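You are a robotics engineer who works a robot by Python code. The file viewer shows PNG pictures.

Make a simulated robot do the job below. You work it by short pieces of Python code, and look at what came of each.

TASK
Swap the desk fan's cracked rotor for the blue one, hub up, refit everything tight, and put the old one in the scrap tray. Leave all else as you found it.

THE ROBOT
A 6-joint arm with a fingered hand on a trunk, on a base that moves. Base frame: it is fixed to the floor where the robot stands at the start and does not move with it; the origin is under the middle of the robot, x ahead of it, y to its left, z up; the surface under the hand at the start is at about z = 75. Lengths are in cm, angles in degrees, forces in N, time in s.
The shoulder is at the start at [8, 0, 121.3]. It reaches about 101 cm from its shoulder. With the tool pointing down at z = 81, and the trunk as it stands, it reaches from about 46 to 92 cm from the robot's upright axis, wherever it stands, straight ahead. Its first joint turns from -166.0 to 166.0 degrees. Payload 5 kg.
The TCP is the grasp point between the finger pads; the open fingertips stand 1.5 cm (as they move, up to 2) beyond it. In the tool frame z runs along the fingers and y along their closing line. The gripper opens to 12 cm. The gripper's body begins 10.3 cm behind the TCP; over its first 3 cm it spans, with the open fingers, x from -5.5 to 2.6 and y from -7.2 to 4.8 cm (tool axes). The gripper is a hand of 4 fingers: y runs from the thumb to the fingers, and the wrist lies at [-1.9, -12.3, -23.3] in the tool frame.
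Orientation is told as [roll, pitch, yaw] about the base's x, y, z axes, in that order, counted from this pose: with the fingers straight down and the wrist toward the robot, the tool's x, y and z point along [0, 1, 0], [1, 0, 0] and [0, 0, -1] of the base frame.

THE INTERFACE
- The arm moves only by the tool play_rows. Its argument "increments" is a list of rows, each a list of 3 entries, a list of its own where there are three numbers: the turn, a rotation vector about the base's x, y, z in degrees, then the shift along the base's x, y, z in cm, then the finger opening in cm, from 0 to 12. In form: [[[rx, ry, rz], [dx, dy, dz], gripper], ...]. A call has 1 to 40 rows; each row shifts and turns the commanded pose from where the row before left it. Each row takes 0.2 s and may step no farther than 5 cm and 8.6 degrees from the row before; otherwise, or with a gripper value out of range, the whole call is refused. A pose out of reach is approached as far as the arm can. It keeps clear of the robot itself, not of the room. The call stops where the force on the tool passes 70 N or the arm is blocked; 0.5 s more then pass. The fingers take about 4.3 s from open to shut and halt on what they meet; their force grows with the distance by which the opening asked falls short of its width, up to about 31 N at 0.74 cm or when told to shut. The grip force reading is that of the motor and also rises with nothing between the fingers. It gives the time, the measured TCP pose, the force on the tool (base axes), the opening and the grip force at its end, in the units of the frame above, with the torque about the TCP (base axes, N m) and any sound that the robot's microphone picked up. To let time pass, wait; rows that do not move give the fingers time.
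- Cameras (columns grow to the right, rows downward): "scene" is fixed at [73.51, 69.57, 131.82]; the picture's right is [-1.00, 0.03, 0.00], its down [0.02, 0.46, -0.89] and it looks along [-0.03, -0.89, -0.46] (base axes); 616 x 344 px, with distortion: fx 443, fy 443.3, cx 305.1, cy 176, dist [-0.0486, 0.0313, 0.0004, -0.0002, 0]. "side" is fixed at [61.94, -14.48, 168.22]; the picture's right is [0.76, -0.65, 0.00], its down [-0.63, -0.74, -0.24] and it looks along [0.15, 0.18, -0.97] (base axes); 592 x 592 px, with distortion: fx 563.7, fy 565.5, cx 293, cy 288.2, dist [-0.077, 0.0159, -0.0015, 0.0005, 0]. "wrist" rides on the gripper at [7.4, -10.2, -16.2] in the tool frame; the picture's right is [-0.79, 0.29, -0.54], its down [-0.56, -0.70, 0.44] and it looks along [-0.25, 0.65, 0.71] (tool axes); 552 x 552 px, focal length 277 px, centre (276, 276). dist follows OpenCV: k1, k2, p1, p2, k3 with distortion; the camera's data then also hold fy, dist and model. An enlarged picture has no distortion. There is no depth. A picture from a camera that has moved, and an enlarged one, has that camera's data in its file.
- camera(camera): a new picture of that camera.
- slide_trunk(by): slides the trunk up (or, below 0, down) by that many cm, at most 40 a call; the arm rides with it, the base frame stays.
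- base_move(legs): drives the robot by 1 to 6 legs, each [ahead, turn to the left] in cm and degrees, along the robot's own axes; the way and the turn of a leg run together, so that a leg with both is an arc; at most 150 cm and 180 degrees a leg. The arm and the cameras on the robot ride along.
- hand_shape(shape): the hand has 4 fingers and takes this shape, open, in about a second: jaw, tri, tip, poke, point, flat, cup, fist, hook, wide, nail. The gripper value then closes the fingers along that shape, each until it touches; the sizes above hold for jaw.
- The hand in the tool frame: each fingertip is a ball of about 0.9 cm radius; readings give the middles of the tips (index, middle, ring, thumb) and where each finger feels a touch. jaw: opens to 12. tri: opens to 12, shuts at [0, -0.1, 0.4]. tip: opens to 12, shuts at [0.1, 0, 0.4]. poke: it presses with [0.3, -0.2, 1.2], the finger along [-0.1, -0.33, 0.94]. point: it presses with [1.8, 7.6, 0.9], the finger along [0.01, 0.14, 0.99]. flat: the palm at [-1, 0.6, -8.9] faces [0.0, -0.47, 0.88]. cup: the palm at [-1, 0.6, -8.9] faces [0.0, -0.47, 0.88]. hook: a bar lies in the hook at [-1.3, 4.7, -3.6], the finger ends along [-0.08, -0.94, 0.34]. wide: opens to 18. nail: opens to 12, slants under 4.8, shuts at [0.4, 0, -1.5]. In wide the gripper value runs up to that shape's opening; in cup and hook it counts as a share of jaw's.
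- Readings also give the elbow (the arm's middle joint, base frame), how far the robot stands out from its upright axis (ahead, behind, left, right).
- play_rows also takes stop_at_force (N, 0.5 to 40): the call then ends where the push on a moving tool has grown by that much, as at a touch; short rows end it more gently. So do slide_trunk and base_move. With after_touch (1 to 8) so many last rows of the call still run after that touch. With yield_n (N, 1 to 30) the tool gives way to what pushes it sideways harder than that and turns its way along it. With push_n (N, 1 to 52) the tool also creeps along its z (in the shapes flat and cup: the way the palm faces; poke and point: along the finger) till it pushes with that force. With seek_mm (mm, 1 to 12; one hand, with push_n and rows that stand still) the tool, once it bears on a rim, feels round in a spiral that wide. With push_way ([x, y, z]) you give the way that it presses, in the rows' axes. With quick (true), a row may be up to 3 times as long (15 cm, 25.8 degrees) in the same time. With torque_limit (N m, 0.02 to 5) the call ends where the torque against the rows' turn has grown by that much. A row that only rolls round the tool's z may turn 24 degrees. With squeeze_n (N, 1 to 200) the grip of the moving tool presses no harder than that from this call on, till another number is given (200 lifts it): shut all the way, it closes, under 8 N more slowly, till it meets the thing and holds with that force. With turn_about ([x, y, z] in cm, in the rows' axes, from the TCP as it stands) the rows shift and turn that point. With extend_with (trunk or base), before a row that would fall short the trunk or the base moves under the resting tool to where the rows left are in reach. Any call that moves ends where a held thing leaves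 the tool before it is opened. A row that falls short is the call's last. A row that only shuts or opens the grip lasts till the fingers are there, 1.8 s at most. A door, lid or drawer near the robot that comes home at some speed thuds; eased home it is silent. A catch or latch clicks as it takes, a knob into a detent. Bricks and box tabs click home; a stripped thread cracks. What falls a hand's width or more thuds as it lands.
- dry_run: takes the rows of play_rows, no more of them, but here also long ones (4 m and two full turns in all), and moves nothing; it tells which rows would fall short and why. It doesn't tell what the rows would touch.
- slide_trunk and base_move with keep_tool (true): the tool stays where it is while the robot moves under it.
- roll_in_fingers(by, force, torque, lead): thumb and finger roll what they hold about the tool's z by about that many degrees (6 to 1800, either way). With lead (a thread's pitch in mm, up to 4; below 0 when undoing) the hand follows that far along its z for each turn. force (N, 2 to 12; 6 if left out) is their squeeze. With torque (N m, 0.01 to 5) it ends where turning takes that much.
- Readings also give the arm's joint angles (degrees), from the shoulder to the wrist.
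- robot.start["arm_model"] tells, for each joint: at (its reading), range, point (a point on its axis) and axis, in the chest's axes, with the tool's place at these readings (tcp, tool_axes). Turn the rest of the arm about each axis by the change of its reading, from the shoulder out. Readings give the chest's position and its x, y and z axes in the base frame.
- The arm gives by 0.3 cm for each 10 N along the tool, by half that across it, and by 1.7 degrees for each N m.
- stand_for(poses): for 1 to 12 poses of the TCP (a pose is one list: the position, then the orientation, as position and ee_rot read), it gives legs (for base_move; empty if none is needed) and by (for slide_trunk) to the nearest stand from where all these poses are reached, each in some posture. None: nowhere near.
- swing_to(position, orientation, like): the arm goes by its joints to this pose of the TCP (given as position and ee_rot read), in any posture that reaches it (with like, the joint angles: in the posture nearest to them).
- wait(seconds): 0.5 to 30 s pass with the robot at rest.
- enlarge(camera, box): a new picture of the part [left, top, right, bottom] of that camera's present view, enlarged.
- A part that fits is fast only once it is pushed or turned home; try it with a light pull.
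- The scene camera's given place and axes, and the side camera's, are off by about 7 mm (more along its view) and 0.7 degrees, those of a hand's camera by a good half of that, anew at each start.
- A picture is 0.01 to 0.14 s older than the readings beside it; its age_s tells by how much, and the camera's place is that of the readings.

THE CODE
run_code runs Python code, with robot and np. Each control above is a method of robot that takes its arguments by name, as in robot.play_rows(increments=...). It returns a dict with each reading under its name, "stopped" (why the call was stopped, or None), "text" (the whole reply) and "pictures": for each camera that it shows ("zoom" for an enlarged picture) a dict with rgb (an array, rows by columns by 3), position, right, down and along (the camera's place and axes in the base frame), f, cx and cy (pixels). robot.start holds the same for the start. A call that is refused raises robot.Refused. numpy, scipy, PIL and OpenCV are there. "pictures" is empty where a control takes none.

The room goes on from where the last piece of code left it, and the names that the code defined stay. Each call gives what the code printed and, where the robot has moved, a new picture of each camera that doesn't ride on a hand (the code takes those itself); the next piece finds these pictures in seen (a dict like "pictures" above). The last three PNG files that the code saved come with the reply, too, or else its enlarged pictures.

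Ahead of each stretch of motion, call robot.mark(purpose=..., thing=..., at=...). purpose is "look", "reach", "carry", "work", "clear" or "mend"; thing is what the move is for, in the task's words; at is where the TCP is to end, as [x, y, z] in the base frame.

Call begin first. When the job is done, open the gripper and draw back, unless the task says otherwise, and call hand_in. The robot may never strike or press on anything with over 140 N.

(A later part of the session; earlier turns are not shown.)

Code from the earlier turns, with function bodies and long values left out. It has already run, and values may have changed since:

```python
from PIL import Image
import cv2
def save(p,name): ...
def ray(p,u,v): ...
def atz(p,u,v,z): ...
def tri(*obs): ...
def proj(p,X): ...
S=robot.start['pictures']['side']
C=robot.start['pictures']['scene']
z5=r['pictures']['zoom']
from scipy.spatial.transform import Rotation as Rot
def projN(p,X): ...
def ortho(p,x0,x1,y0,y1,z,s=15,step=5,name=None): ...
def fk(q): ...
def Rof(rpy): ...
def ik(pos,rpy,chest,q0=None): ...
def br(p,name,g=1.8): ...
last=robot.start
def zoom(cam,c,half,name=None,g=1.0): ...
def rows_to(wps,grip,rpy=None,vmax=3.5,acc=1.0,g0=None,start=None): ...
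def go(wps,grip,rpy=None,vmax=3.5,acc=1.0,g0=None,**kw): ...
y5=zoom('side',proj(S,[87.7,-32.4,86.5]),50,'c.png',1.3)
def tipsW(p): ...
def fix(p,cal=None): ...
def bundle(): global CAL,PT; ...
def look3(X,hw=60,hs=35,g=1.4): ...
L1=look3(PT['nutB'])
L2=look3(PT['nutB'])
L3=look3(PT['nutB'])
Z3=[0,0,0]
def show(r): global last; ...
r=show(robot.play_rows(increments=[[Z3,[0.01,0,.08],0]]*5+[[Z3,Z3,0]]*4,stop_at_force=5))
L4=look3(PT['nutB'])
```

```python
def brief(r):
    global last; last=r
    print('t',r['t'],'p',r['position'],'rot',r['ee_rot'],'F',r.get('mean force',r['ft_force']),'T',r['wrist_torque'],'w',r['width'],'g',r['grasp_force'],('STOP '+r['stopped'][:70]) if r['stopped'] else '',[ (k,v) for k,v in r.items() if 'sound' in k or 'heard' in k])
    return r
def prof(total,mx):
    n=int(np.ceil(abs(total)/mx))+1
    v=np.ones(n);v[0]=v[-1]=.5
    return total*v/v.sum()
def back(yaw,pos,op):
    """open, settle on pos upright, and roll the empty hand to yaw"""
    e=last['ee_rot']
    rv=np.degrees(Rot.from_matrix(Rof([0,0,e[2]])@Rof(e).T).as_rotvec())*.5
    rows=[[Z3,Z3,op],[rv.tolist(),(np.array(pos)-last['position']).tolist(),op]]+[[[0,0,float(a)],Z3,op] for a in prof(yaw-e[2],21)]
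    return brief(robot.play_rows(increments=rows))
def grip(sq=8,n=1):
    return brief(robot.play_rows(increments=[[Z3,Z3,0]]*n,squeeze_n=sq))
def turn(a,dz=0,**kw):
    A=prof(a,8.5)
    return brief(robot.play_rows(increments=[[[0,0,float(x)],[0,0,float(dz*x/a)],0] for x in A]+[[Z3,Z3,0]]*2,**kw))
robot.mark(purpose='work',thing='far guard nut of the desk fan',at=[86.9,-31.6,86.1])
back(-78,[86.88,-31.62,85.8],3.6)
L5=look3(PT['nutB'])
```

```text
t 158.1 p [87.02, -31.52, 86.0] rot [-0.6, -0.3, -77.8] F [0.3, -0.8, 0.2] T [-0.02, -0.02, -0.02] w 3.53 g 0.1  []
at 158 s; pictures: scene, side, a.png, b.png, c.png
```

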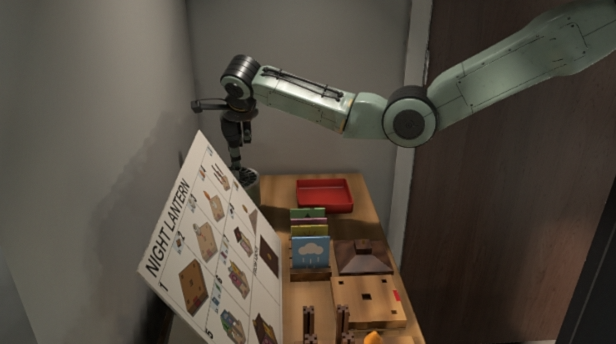

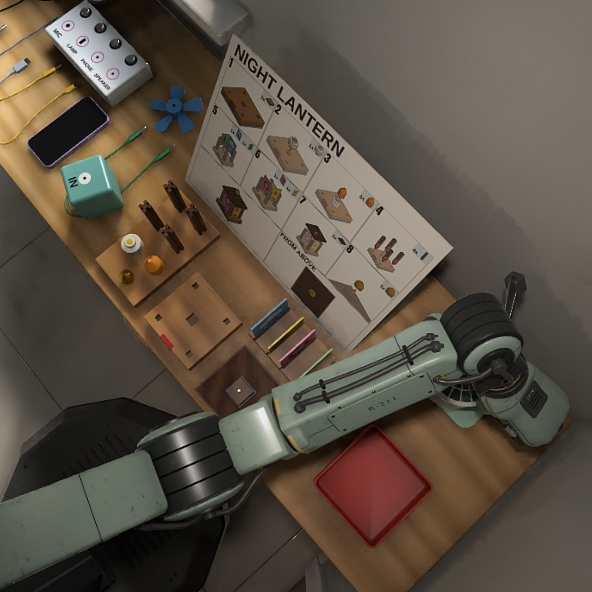

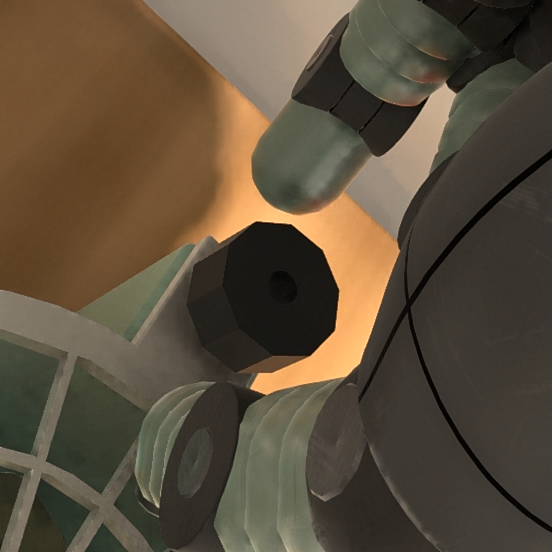

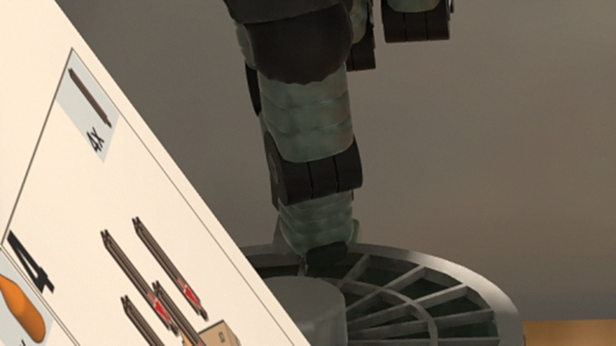

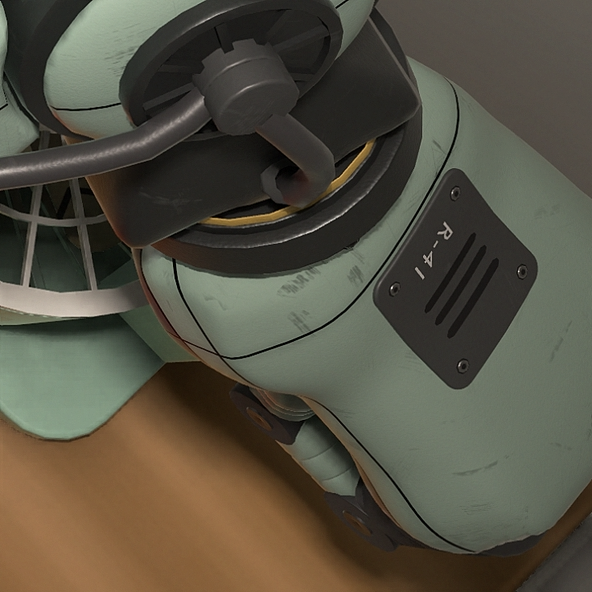

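```python
print(atz(fix(L5[0]),283,286,86.18), tri((fix(L5[0]),283,286),(fix(L4[0]),283,260),(fix(L3[0]),289,267)))
grip(8)
turn(96,0.1)
L6=look3(PT['nutB'])
```

```text
[ 86.79 -31.47  86.18] (array([ 86.87, -31.46,  86.36]), [0.1090254405395567, 0.05242514899402482, 0.13456054117596933])
t 159.8 p [87.0, -31.57, 85.95] rot [-0.6, -0.3, -77.6] F [0.31, -0.41, 0.1] T [-0.01, -0.01, -0.01] w 1.79 g 8.1  []
t 163.3 p [86.92, -31.54, 86.03] rot [-0.7, -0.1, 18.0] F [-1.88, 0.39, -0.75] T [-0.01, 0.02, -0.02] w 1.81 g 3.6  []
at 163 s; pictures: scene, side, a.png, b.png, c.png
```

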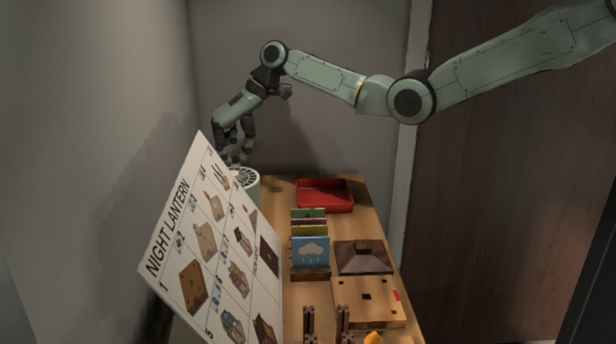

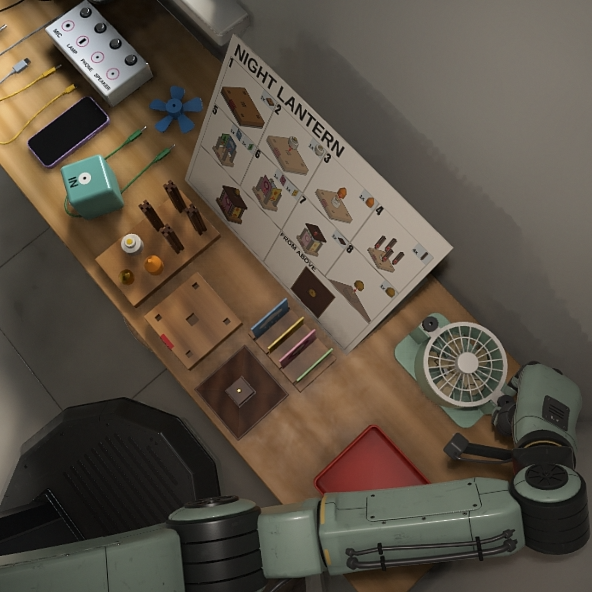

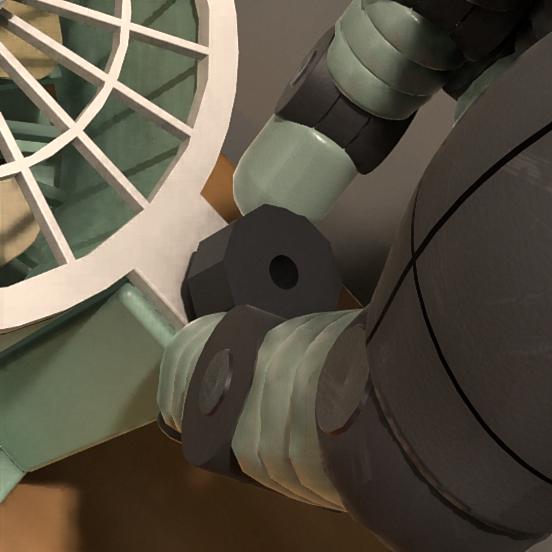

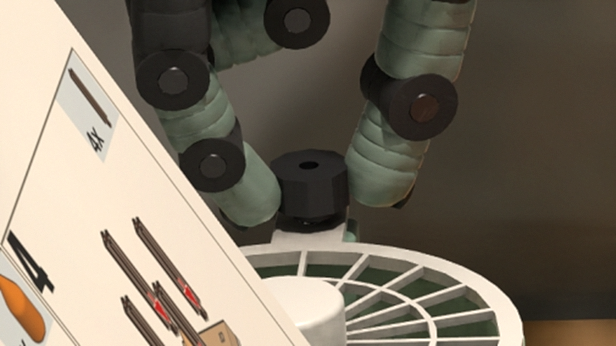

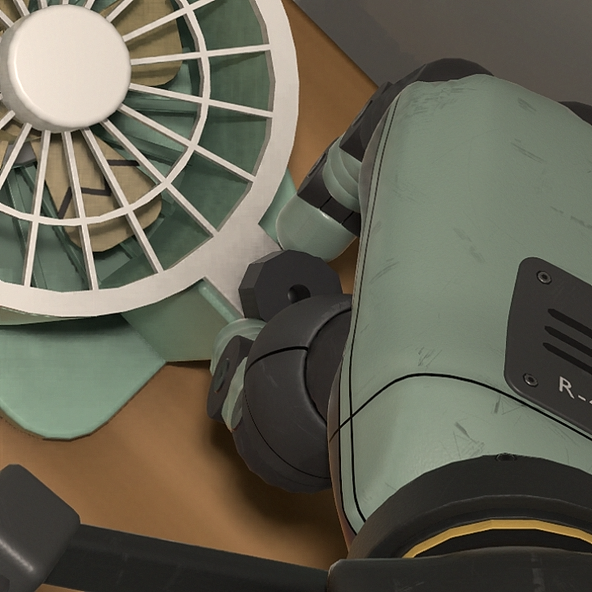

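```python
def gray(p): return cv2.cvtColor(p['rgb'],cv2.COLOR_RGB2GRAY).astype('f4')
def match(p0,p1,box,m=25):
    x0,y0,x1,y1=box;a=gray(p0)[y0:y1,x0:x1];G=gray(p1)
    X0=max(x0-m,0);Y0=max(y0-m,0)
    res=cv2.matchTemplate(G[Y0:y1+m,X0:x1+m],a,cv2.TM_CCOEFF_NORMED)
    j,i=np.unravel_index(res.argmax(),res.shape)
    def sub(a,b,c): return .5*(a-c)/(a-2*b+c)
    dx=sub(*res[j,i-1:i+2]) if 0<i<res.shape[1]-1 else 0;dy=sub(*res[j-1:j+2,i]) if 0<j<res.shape[0]-1 else 0
    return np.array([X0+i+dx-x0,Y0+j+dy-y0,res.max()])
SB=proj(fix(C),PT['nutB'])
def riseB(p=None):
    p=p or zoom('scene',SB,35)
    n=match(L1[1],p,(290,152,330,184));g=match(L1[1],p,(300,262,480,320))
    return -(n[1]-g[1])/32.6,n,g
for L in (L2,L3,L4,L6): print(riseB(L[1]))
for k in range(3):
    back(-78,[86.85,-31.55,85.95],3.6);grip(8);turn(96,0.25)
    h=riseB();print(h)
    if h[0]>.23+.03*(k+1)+.07 or last['stopped']: break
L6=look3(PT['nutB'])
```

```text
(np.float64(0.07867181547945994), array([ 1.88, -2.67,  0.98]), array([ 0.95, -0.11,  1.  ]))
(np.float64(0.14727041742370173), array([-1.88, -5.69,  0.76]), array([-2.5 , -0.89,  0.99]))
(np.float64(0.17680521117397613), array([ 0.97, -8.14,  0.77]), array([-0.76, -2.37,  0.98]))
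(np.float64(0.16878766059144143), array([-0.25, -7.35,  0.8 ]), array([-1.39, -1.84,  0.99]))
t 166.9 p [86.74, -31.39, 85.82] rot [0.2, 0.1, -78.0] F [-0.3, -0.2, 1.2] T [0.05, 0.01, 0.0] w 3.67 g 0.1  []
t 168.8 p [86.82, -31.51, 85.89] rot [0.1, 0.1, -77.9] F [0.19, -0.18, 0.91] T [0.02, 0.0, 0.02] w 1.76 g 7.9  []
t 172.1 p [86.92, -31.6, 86.13] rot [-0.4, -0.2, 18.4] F [-0.22, -2.3, -2.7] T [-0.02, -0.02, -0.03] w 1.73 g 8.3  []
(np.float64(0.23554488605151147), array([ -3.59, -10.54,   0.75]), array([-4.17, -2.86,  0.98]))
t 175.8 p [86.65, -31.32, 86.17] rot [-0.1, 0.0, -78.4] F [-0.2, -0.1, 0.3] T [0.01, 0.0, -0.04] w 3.42 g 0.0  []
t 177.5 p [86.69, -31.36, 86.21] rot [0.0, 0.1, -78.3] F [0.34, -0.75, 0.11] T [-0.05, 0.0, 0.0] w 1.53 g 8.2  []
t 180.7 p [86.78, -31.5, 86.24] rot [-0.1, 0.0, 17.9] F [0.47, -2.83, -1.31] T [-0.01, 0.04, -0.04] w 1.62 g 7.5  []
(np.float64(0.2460349460869479), array([-1.07, -9.76,  0.77]), array([-2.45, -1.74,  0.98]))
t 184.0 p [86.97, -31.41, 86.08] rot [0.2, 0.3, -78.4] F [-0.2, 0.4, 0.1] T [-0.02, -0.04, 0.02] w 3.84 g 0.0  []
t 185.9 p [86.99, -31.44, 86.08] rot [-0.1, 0.2, -78.1] F [0.21, -0.15, 0.21] T [0.0, 0.01, 0.04] w 2.1 g 7.2  []
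t 189.4 p [86.87, -31.5, 86.19] rot [0.0, 0.1, 17.8] F [0.18, -0.74, -0.11] T [0.0, 0.0, -0.01] w 1.91 g 3.4  []
(np.float64(0.3553476733115553), array([ -0.61, -11.78,   0.71]), array([-2.16, -0.2 ,  0.99]))
at 189 s; pictures: scene, side, a.png, b.png, c.png
```

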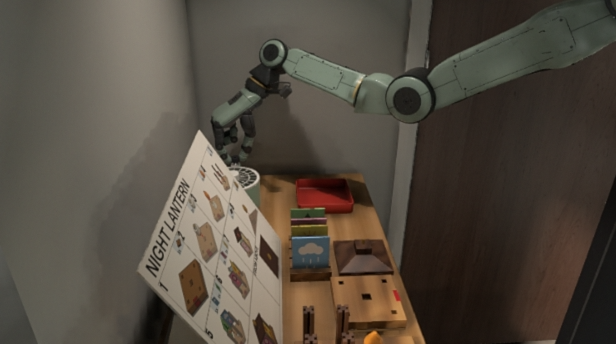

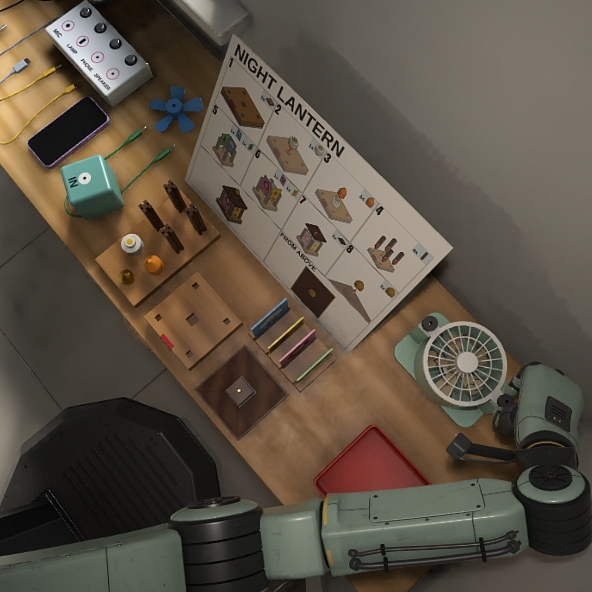

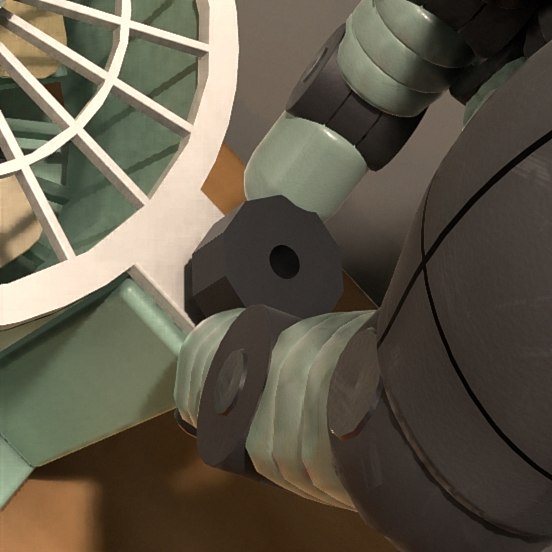

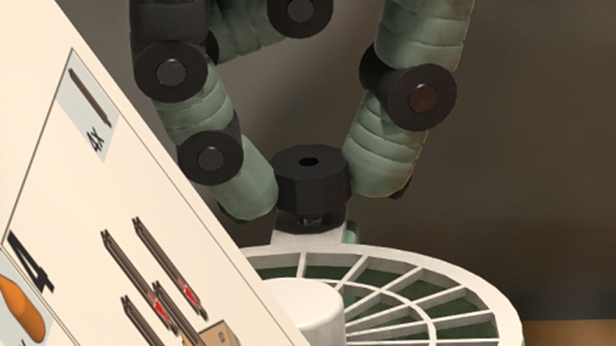

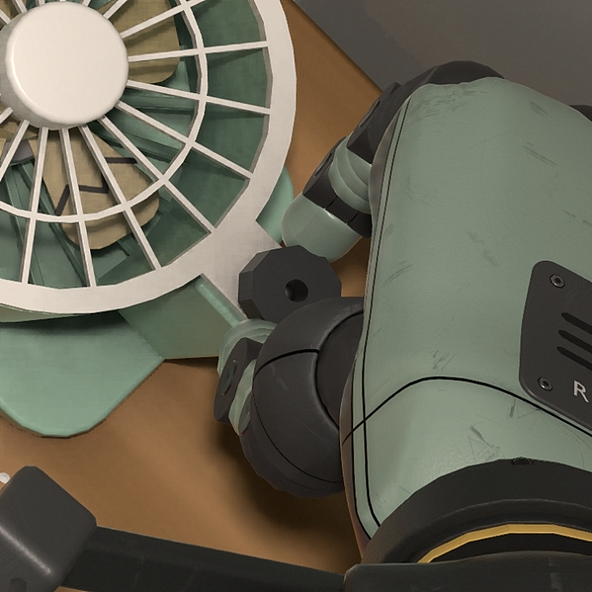

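```python
robot.mark(purpose='carry',thing='far guard nut of the desk fan',at=[59.5,-16,76.6])
brief(robot.play_rows(increments=[[Z3,[0,0,.1],0]]*4+[[Z3,[0,0,.2],0]]*3+[[Z3,[0,0,.4],0]]*2,stop_at_force=3.5))
print(last.get('touch'))
L7=look3(PT['nutB']);print(riseB(L7[1]))
```

```text
t 191.6 p [86.74, -31.51, 88.0] rot [-0.1, 0.1, 17.8] F [-0.5, -0.1, 0.1] T [-0.01, 0.0, 0.01] w 1.92 g 4.1  []
[[-0.06, 1.13, 0.52], None, None, [0.23, -1.11, 0.26]]
(np.float64(0.6140084304144046), array([-23.3 , -20.18,   0.3 ]), array([-2.15, -0.17,  0.99]))
at 192 s; pictures: scene, side, a.png, b.png, c.png
```

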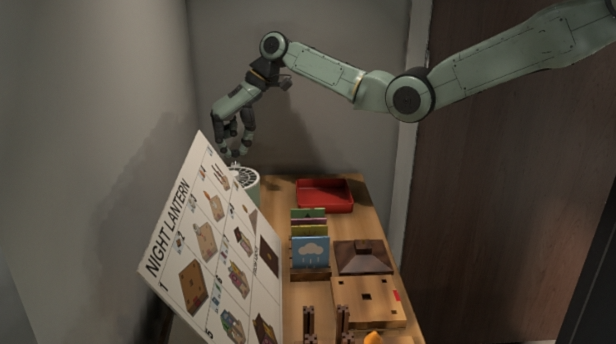

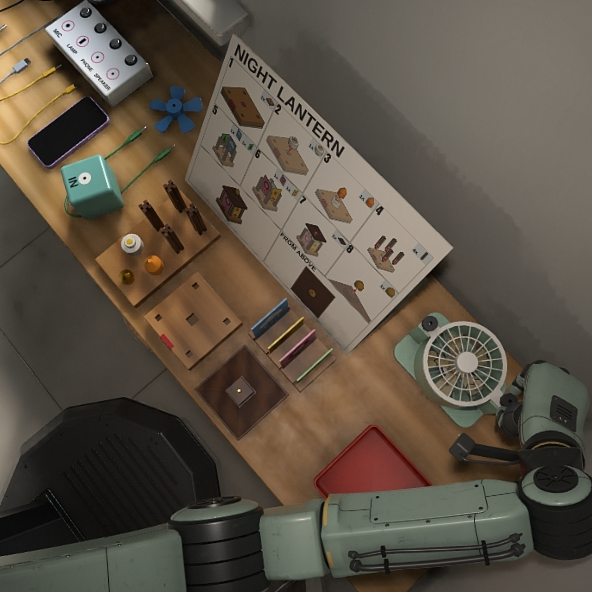

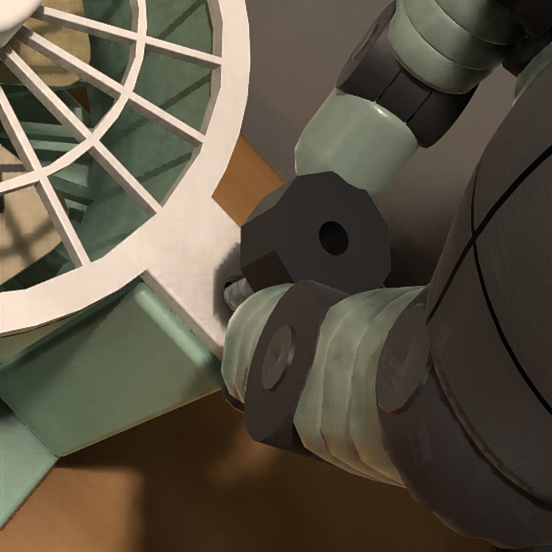

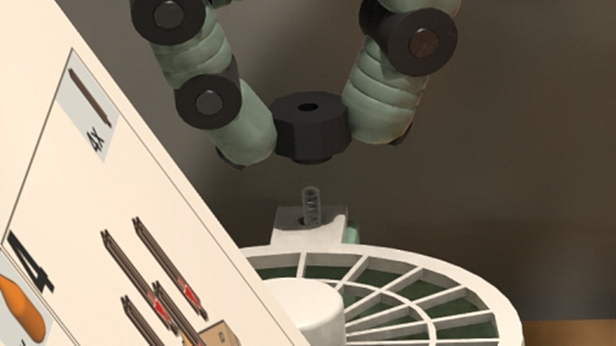

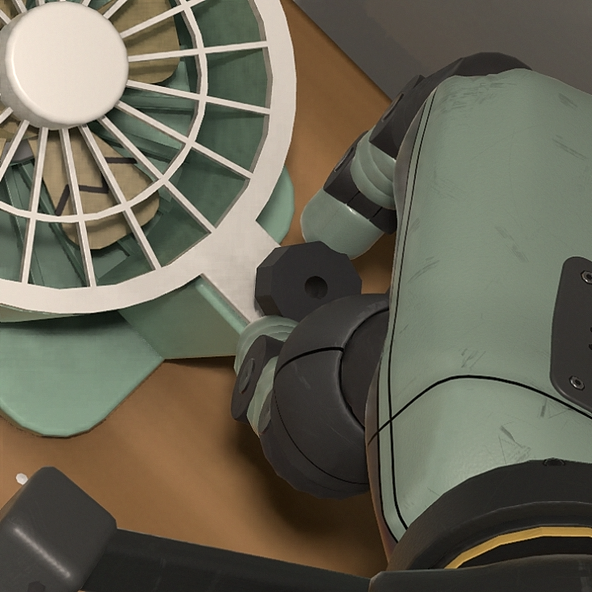

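```python
robot.mark(purpose='carry',thing='far guard nut of the desk fan',at=[62.5,-16,76.5])
go([[80,-27,88.5],[66,-17.5,83],[62.5,-16,77.4]],0,vmax=3.5)
L8=look3(np.array([62.5,-16,76.8]));print(last['chest position'])
```

```text
{'stopped': None, 't': 194.7, 'position': [62.65, -16.09, 77.42], 'ee_rot': [0.0, 0.1, 17.8], 'ft_force': [-0.7, -0.4, -0.7], 'wrist_torque': [0.01, 0.0, 0.0], 'width': 1.99, 'grasp_force': 3.7, 'touch': [[0.08, 1.11, 0.46], None, None, [0.21, -1.12, 0.3]], "joints allow a turn about the tool's z of": [120.0, -50.0]}
[10.94, -0.16, 128.29]
at 195 s; pictures: scene, side, a.png, b.png, c.png
```

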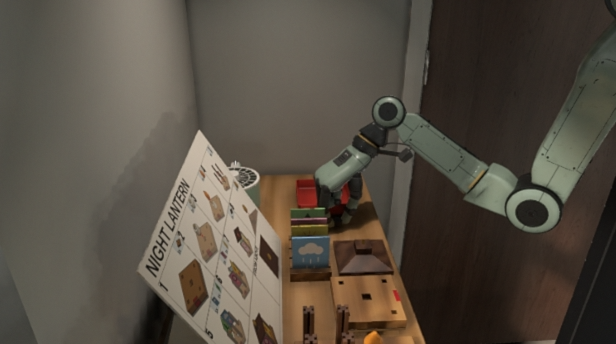

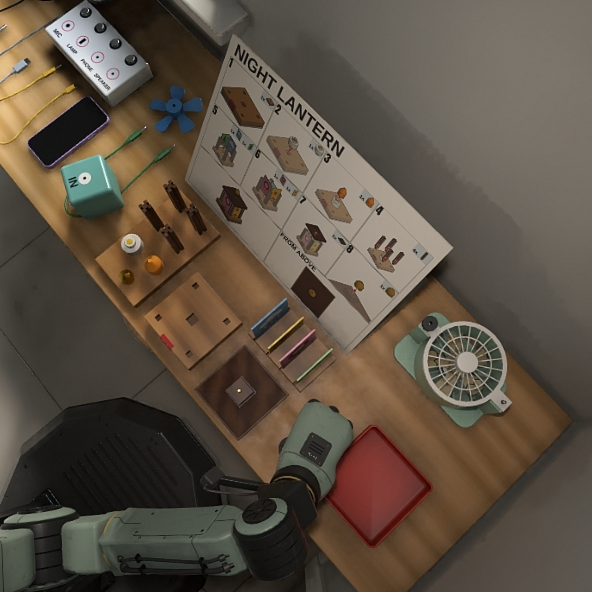

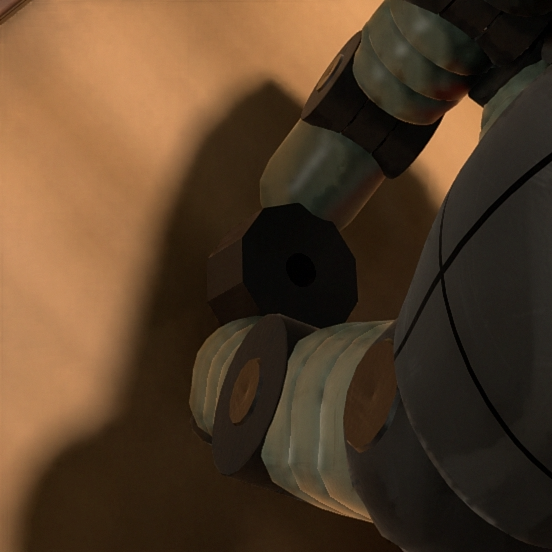

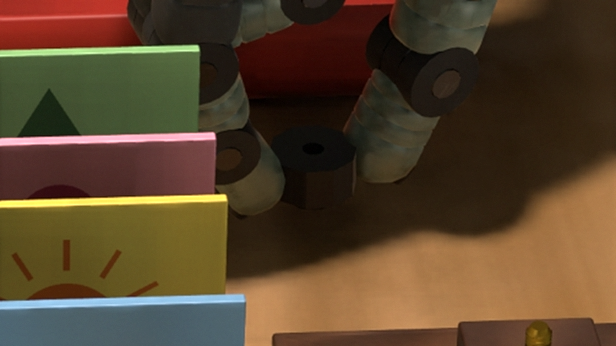

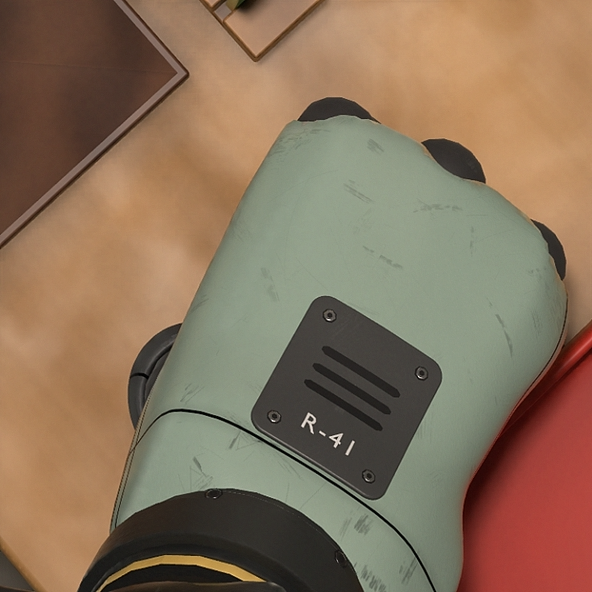

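```python
brief(robot.play_rows(increments=[[Z3,[0,0,-.25],0]]*2+[[Z3,[0,0,-.1],0]]*9,stop_at_force=3))
PARKB=np.array(last['position'])
robot.mark(purpose='clear',thing='far guard nut of the desk fan',at=[62.6,-16,79])
brief(robot.play_rows(increments=[[Z3,Z3,3.8]]))
L9=look3(np.array([62.5,-16,76.8]))
F1=zoom('side',(460,370),75,'c.png',1.2)
```

```text
t 197.1 p [62.65, -15.9, 76.51] rot [0.0, 0.1, 17.8] F [0.6, -0.2, 0.9] T [0.0, -0.03, 0.0] w 1.98 g 5.8 STOP stopped in row 9: the force on the tool changed by as much as was aske []
t 198.8 p [62.65, -15.89, 76.51] rot [0.0, 0.1, 17.8] F [-0.29, 0.14, 0.79] T [0.01, -0.02, 0.02] w 4.35 g 0.0  []
at 199 s; pictures: scene, side, a.png, b.png, c.png
```

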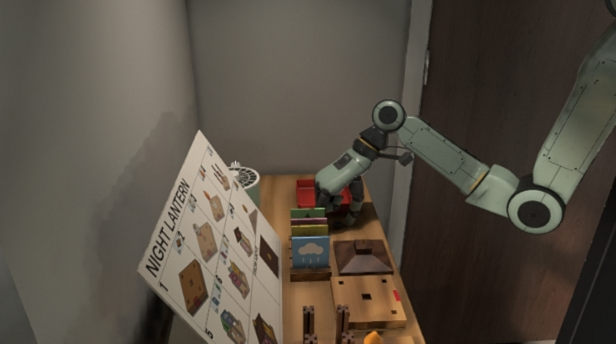

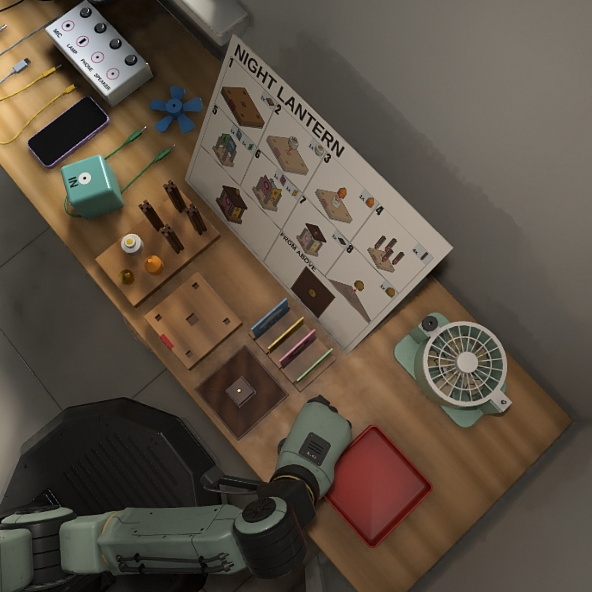

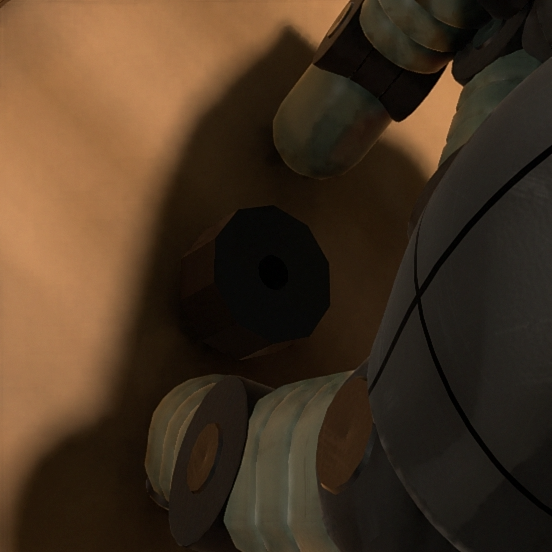

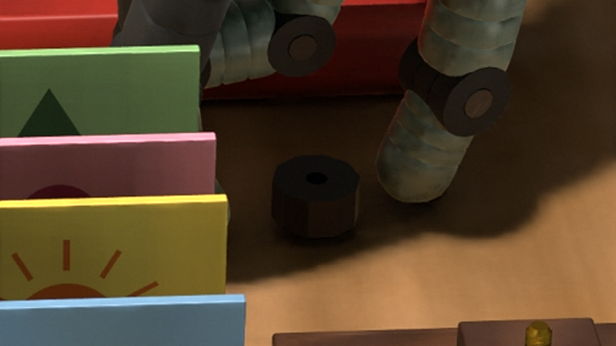

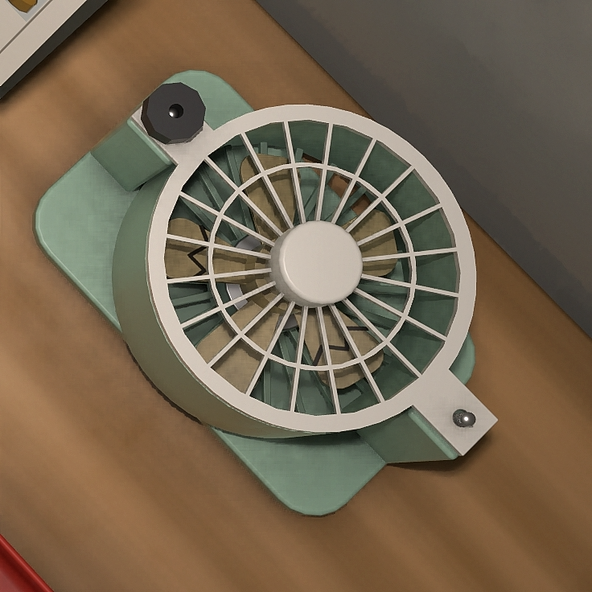

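```python
def toTool(p,X): return Rof(p['rpy']).T@(np.array(X)-p['tcp'])
def toW(pos,rpy,P): return np.array(pos)+np.array(P)@Rof(rpy).T
for p,u,v,h in [(y5,318,295,7),(y5,285,360,6),(y5,400,260,9),(L8[2],295,122,9),(L8[2],335,98,5),(L8[2],160,370,15),(L8[2],130,390,6),(L8[2],560,250,9)]:
    print(toTool(p,atz(fix(p),u,v,p['tcp'][2]+h)))
HS=np.array([[0.1,2.8,.45,.9],[0.4,4.2,-1.1,1.15],[0.9,5.2,-3.7,1.35],[1.2,4.6,-6,1.2],[1.4,3.9,-8.3,1.5],[1.0,1.5,-10,1.8],[1.0,-1.5,-11.5,1.8],[.6,-4.5,-14,2.0],
 [0,-2.9,.35,.95],[0.2,-3.8,-1.8,1.3],[.4,-3.3,-4,1.15],[.7,-2.9,-6,1.6],[1.,-2.4,-8,1.9],[1.,-2.2,-10,1.9],
 [-1.1,4,-4,1.3],[-3.5,3.6,-4.4,1.3],[-1.1,.7,-3.8,1.1],[-3.4,.4,-4.2,1.1],[-4.4,3.6,-8.4,1.6],[-1.9,-8,-17.6,3.5],[-1.9,-12.3,-23.3,5.5],[7.9,-11,-17.2,2.1],[4,-10.5,-18.5,1.3]])
def overlay(p,name):
    im=np.clip(p['rgb']*1.3,0,255).astype('u1').copy();q=fix(p)
    for s,X in zip(HS,toW(p['tcp'],p['rpy'],HS[:,:3])):
        u,v=projN(q,X);cv2.circle(im,(int(u),int(v)),int(s[3]*q['f']/((X-q['position'])@q['along'])),(255,255,0),1)
    Image.fromarray(im).save(name)
overlay(y5,'a.png');overlay(L1[1],'b.png');overlay(L5[1],'c.png')
sb=atz(fix(z5),*proj(z5,atz(S,347,351,75)),75);print('sign bottom',sb,PT['st2'])
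def signdist(X):
    a=sb;e1=PT['st2']-sb;L=np.linalg.norm(e1);e1=e1/L;e2=PT['st']-PT['st2'];W=np.linalg.norm(e2);e2=e2/W
    d=X-a;u=np.clip(d@e1,0,L);v=np.clip(d@e2,0,W)
    return np.linalg.norm(d-u[:,None]*e1-v[:,None]*e2,axis=1)-.2
CH=np.array([10.9,0,128.37])
for tilt in (0,15,22):
  for yaw in (-80,-70,-60,-45,-30,0,20,30,40):
    X=toW([86.5,-16,85.9],[tilt,0,yaw],HS[:,:3]);d=signdist(X)-HS[:,3]
    q,e,el=ik(np.array([86.5,-16,85.9]),[tilt,0,yaw],CH,[20,40,0,70,10,-80,-20])
    print(tilt,yaw,'sign %.1f (%d)'%(d.min(),d.argmin()),'low %.1f'%(X[14:19,2]-HS[14:19,3]).min(),'xmax %.1f'%(X[:,0]+HS[:,3]).max(),q.round(0),round(e,2))
```

```text
[ 2.33 -3.13 -6.98]
[ 1.59 -4.41 -5.98]
[ 2.14 -1.87 -8.99]
[ 2.45  3.33 -9.01]
[ 1.89  4.55 -5.01]
[  2.23  -3.11 -14.99]
[ 2.59 -4.27 -5.99]
[-4.58  4.07 -9.01]
sign bottom [ 76.1  -10.58  75.  ] [ 90.63 -10.57 101.58]
0 -80 sign 0.2 (21) low 88.6 xmax 94.5 [  4.  43.   0.  68. -36. -98.  67.] 0.0
0 -70 sign -0.7 (21) low 88.6 xmax 92.3 [  5.  40.   0.  73. -33. -95.  57.] 0.0
0 -60 sign 0.7 (21) low 88.6 xmax 91.2 [  6.  37.   0.  78. -29. -91.  47.] 0.0
0 -45 sign 1.0 (12) low 88.6 xmax 92.2 [  9.  34.   0.  83. -21. -86.  32.] 0.0
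0 -30 sign 1.5 (12) low 88.6 xmax 92.8 [ 12.  33.   0.  85. -11. -83.  16.] 0.0
0 0 sign 2.4 (5) low 88.6 xmax 93.0 [ 18.  34.   0.  83.  11. -82. -16.] 0.0
0 20 sign 2.0 (5) low 88.6 xmax 93.0 [ 21.  38.   0.  76.  23. -85. -37.] 0.0
0 30 sign 1.5 (4) low 88.6 xmax 93.4 [ 22.  41.   0.  71.  28. -87. -47.] 0.0
0 40 sign 0.8 (4) low 88.6 xmax 93.7 [ 23.  44.   0.  64.  32. -90. -58.] 0.0
15 -80 sign 0.9 (11) low 87.9 xmax 89.8 [  5.  33.   0.  82. -32. -91.  72.] 0.0
15 -70 sign 1.1 (9) low 87.9 xmax 89.5 [  7.  31.   0.  86. -26. -87.  62.] 0.0
15 -60 sign 1.1 (9) low 87.9 xmax 90.4 [ 10.  30.   0.  89. -19. -84.  51.] 0.0
15 -45 sign 1.5 (9) low 87.9 xmax 91.5 [ 14.  29.   0.  90.  -8. -80.  35.] 0.0
15 -30 sign 2.3 (9) low 87.9 xmax 92.3 [ 17.  30.   0.  88.   4. -79.  18.] 0.0
15 0 sign 4.2 (9) low 87.9 xmax 93.0 [ 23.  37.   0.  76.  26. -83. -15.] 0.0
15 20 sign 4.2 (4) low 87.9 xmax 93.7 [ 25.  44.   0.  62.  35. -87. -36.] 0.0
15 30 sign 3.6 (4) low 87.9 xmax 94.4 [ 25.  49.   0.  52.  38. -89. -47.] 0.0
15 40 sign 2.9 (4) low 87.9 xmax 95.0 [ 25.  56.   0.  40.  39. -90. -58.] 0.0
22 -80 sign 1.1 (10) low 87.4 xmax 88.3 [  6.  29.   0.  88. -30. -86.  75.] 0.0
22 -70 sign 1.0 (9) low 87.4 xmax 89.1 [  9.  28.   0.  91. -23. -82.  65.] 0.0
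22 -60 sign 1.1 (9) low 87.4 xmax 90.0 [ 11.  27.   0.  92. -15. -79.  53.] 0.0
22 -45 sign 1.6 (9) low 87.4 xmax 91.1 [ 16.  27.   0.  92.  -2. -77.  36.] 0.0
22 -30 sign 2.4 (9) low 87.4 xmax 92.1 [ 20.  29.   0.  88.  11. -77.  19.] 0.0
22 0 sign 4.4 (8) low 87.4 xmax 93.0 [ 26.  38.   0.  72.  32. -82. -14.] 0.0
22 20 sign 5.2 (4) low 87.4 xmax 94.0 [ 27.  48.   0.  54.  40. -87. -36.] 0.0
22 30 sign 4.6 (4) low 87.4 xmax 94.8 [ 27.  55.   0.  40.  42. -89. -48.] 0.0
22 40 sign 3.9 (4) low 87.4 xmax 95.5 [ 26.  68.   0.  12.  42. -84. -65.] 0.33
at 199 s; pictures: a.png, b.png, c.png
```

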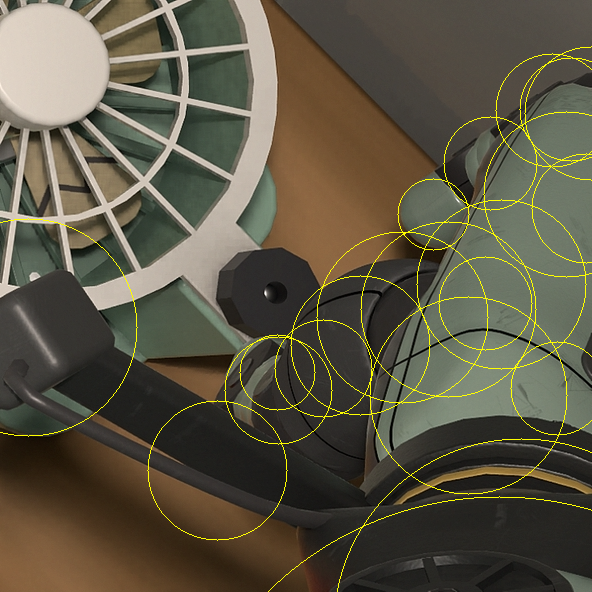

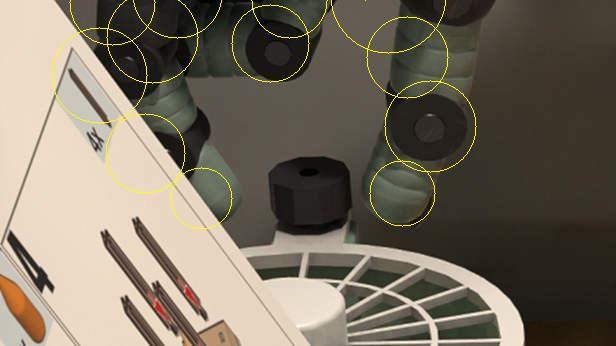

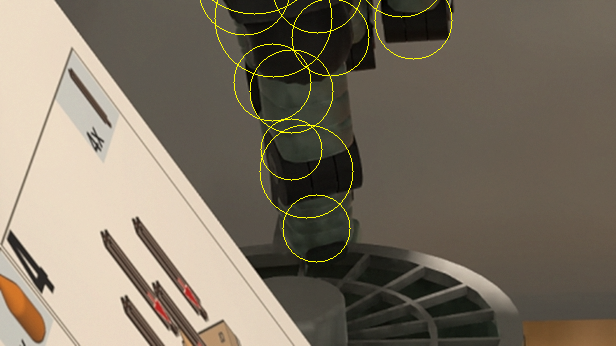

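```python
HS[10]=[.3,-3.9,-4,1.3];HS[11]=[.5,-3.5,-6,1.7];HS[12]=[.6,-2.8,-8,1.9]
def clear_rows(rows):
    p=np.array(last['position'],float);R=Rof(last['ee_rot']);out=[]
    for rv,d,g in rows:
        p=p+d;R=Rot.from_rotvec(np.radians(rv)).as_matrix()@R
        X=p+HS[:,:3]@R.T;out.append((signdist(X)-HS[:,3]).min())
    return np.array(out)
for yaw in (-40,-35,-30,30,35,40):
    X=toW([86.5,-16,85.9],[0,0,yaw],HS[:,:3]);d=signdist(X)-HS[:,3];print(yaw,d.min().round(2),d.argmin())
NB_park=tri((fix(L9[0]),273,271),(fix(L9[1]),316,178));print(NB_park)
NA=atz(fix(F1),176,111,86.0);print(NA)
R_=rows_to([[63.2,-16,80],[73,-17.5,87.5],[84,-17,89],[86.5,-16.05,87.8]],3.6,[0,0,-34]);print(clear_rows(R_))
robot.mark(purpose='reach',thing='near guard nut of the desk fan',at=[86.5,-16,85.9])
brief(robot.play_rows(increments=R_))
M1=look3(NA)
```

```text
-40 1.08 11
-35 1.35 11
-30 1.64 11
30 1.51 4
35 1.17 4
40 0.85 4
(array([ 62.43, -15.87,  76.8 ]), [0.043576142046254214, 0.043576142046258676])
[ 86.57 -16.02  86.  ]
[ 9.4   9.94 10.27  9.74  8.89  7.91  6.88  6.33  5.67  3.96  2.39  1.73]
t 201.8 p [86.63, -16.1, 87.95] rot [0.3, 0.1, -34.1] F [-0.6, 0.2, 0.4] T [-0.03, 0.02, 0.01] w 3.6 g 0.1  []
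at 202 s; pictures: scene, side, a.png, b.png, c.png
```

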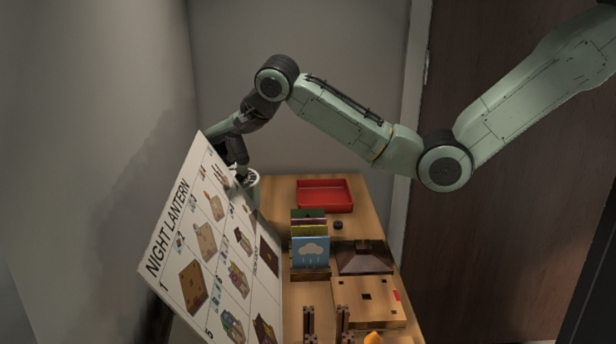

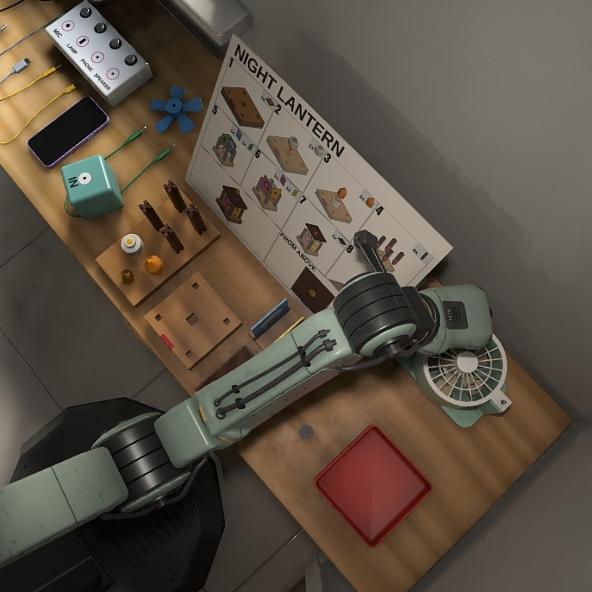

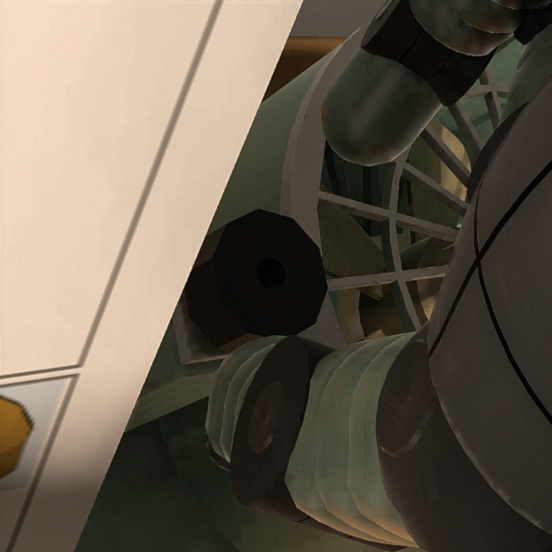

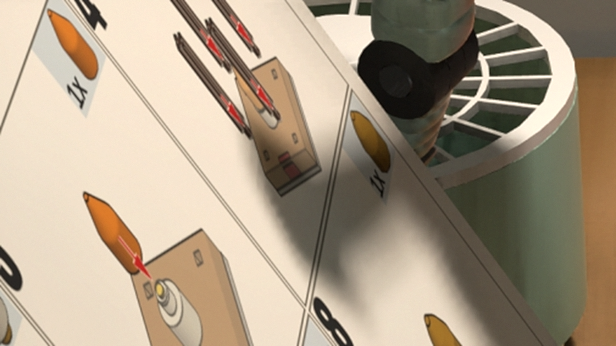

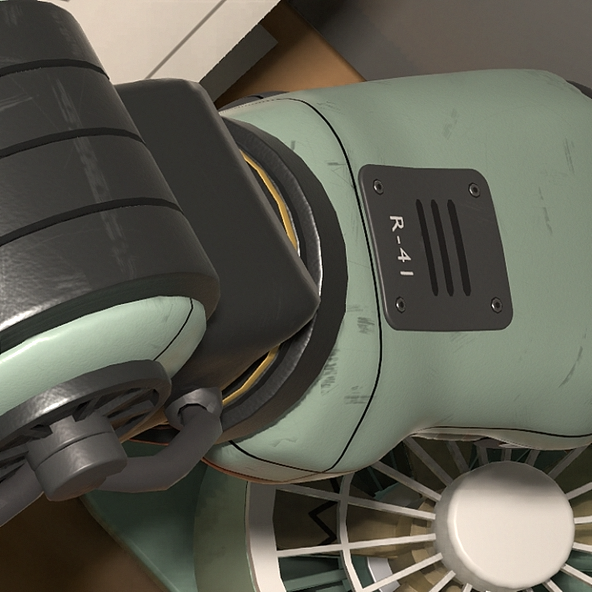

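```python
print(atz(fix(M1[0]),271,272,86.0))
brief(robot.play_rows(increments=rows_to([[86.55,-16.0,85.85]],3.6,[0,0,-35],vmax=1.2,acc=.6),stop_at_force=6))
robot.mark(purpose='work',thing='near guard nut of the desk fan',at=[86.55,-16,86.0])
grip(12);print(last.get('touch'))
turn(70,0,torque_limit=.3)
M2=look3(NA)
```

```text
[ 86.61 -15.92  86.  ]
t 203.0 p [86.52, -15.74, 85.83] rot [-0.2, -0.4, -34.6] F [0.9, 0.6, 2.4] T [-0.01, -0.09, 0.03] w 3.61 g 0.1  []
t 204.9 p [86.45, -15.9, 85.73] rot [-0.2, -0.3, -34.6] F [1.21, -0.21, 1.04] T [-0.03, -0.05, 0.02] w 1.79 g 12.0  []
[[0.03, 1.16, 0.49], None, None, [0.18, -0.95, 0.31]]
t 207.7 p [86.45, -15.97, 85.68] rot [-0.2, -0.4, 35.2] F [1.27, -0.06, 0.28] T [-0.02, 0.0, -0.01] w 1.65 g 5.5  []
at 208 s; pictures: scene, side, a.png, b.png, c.png
```

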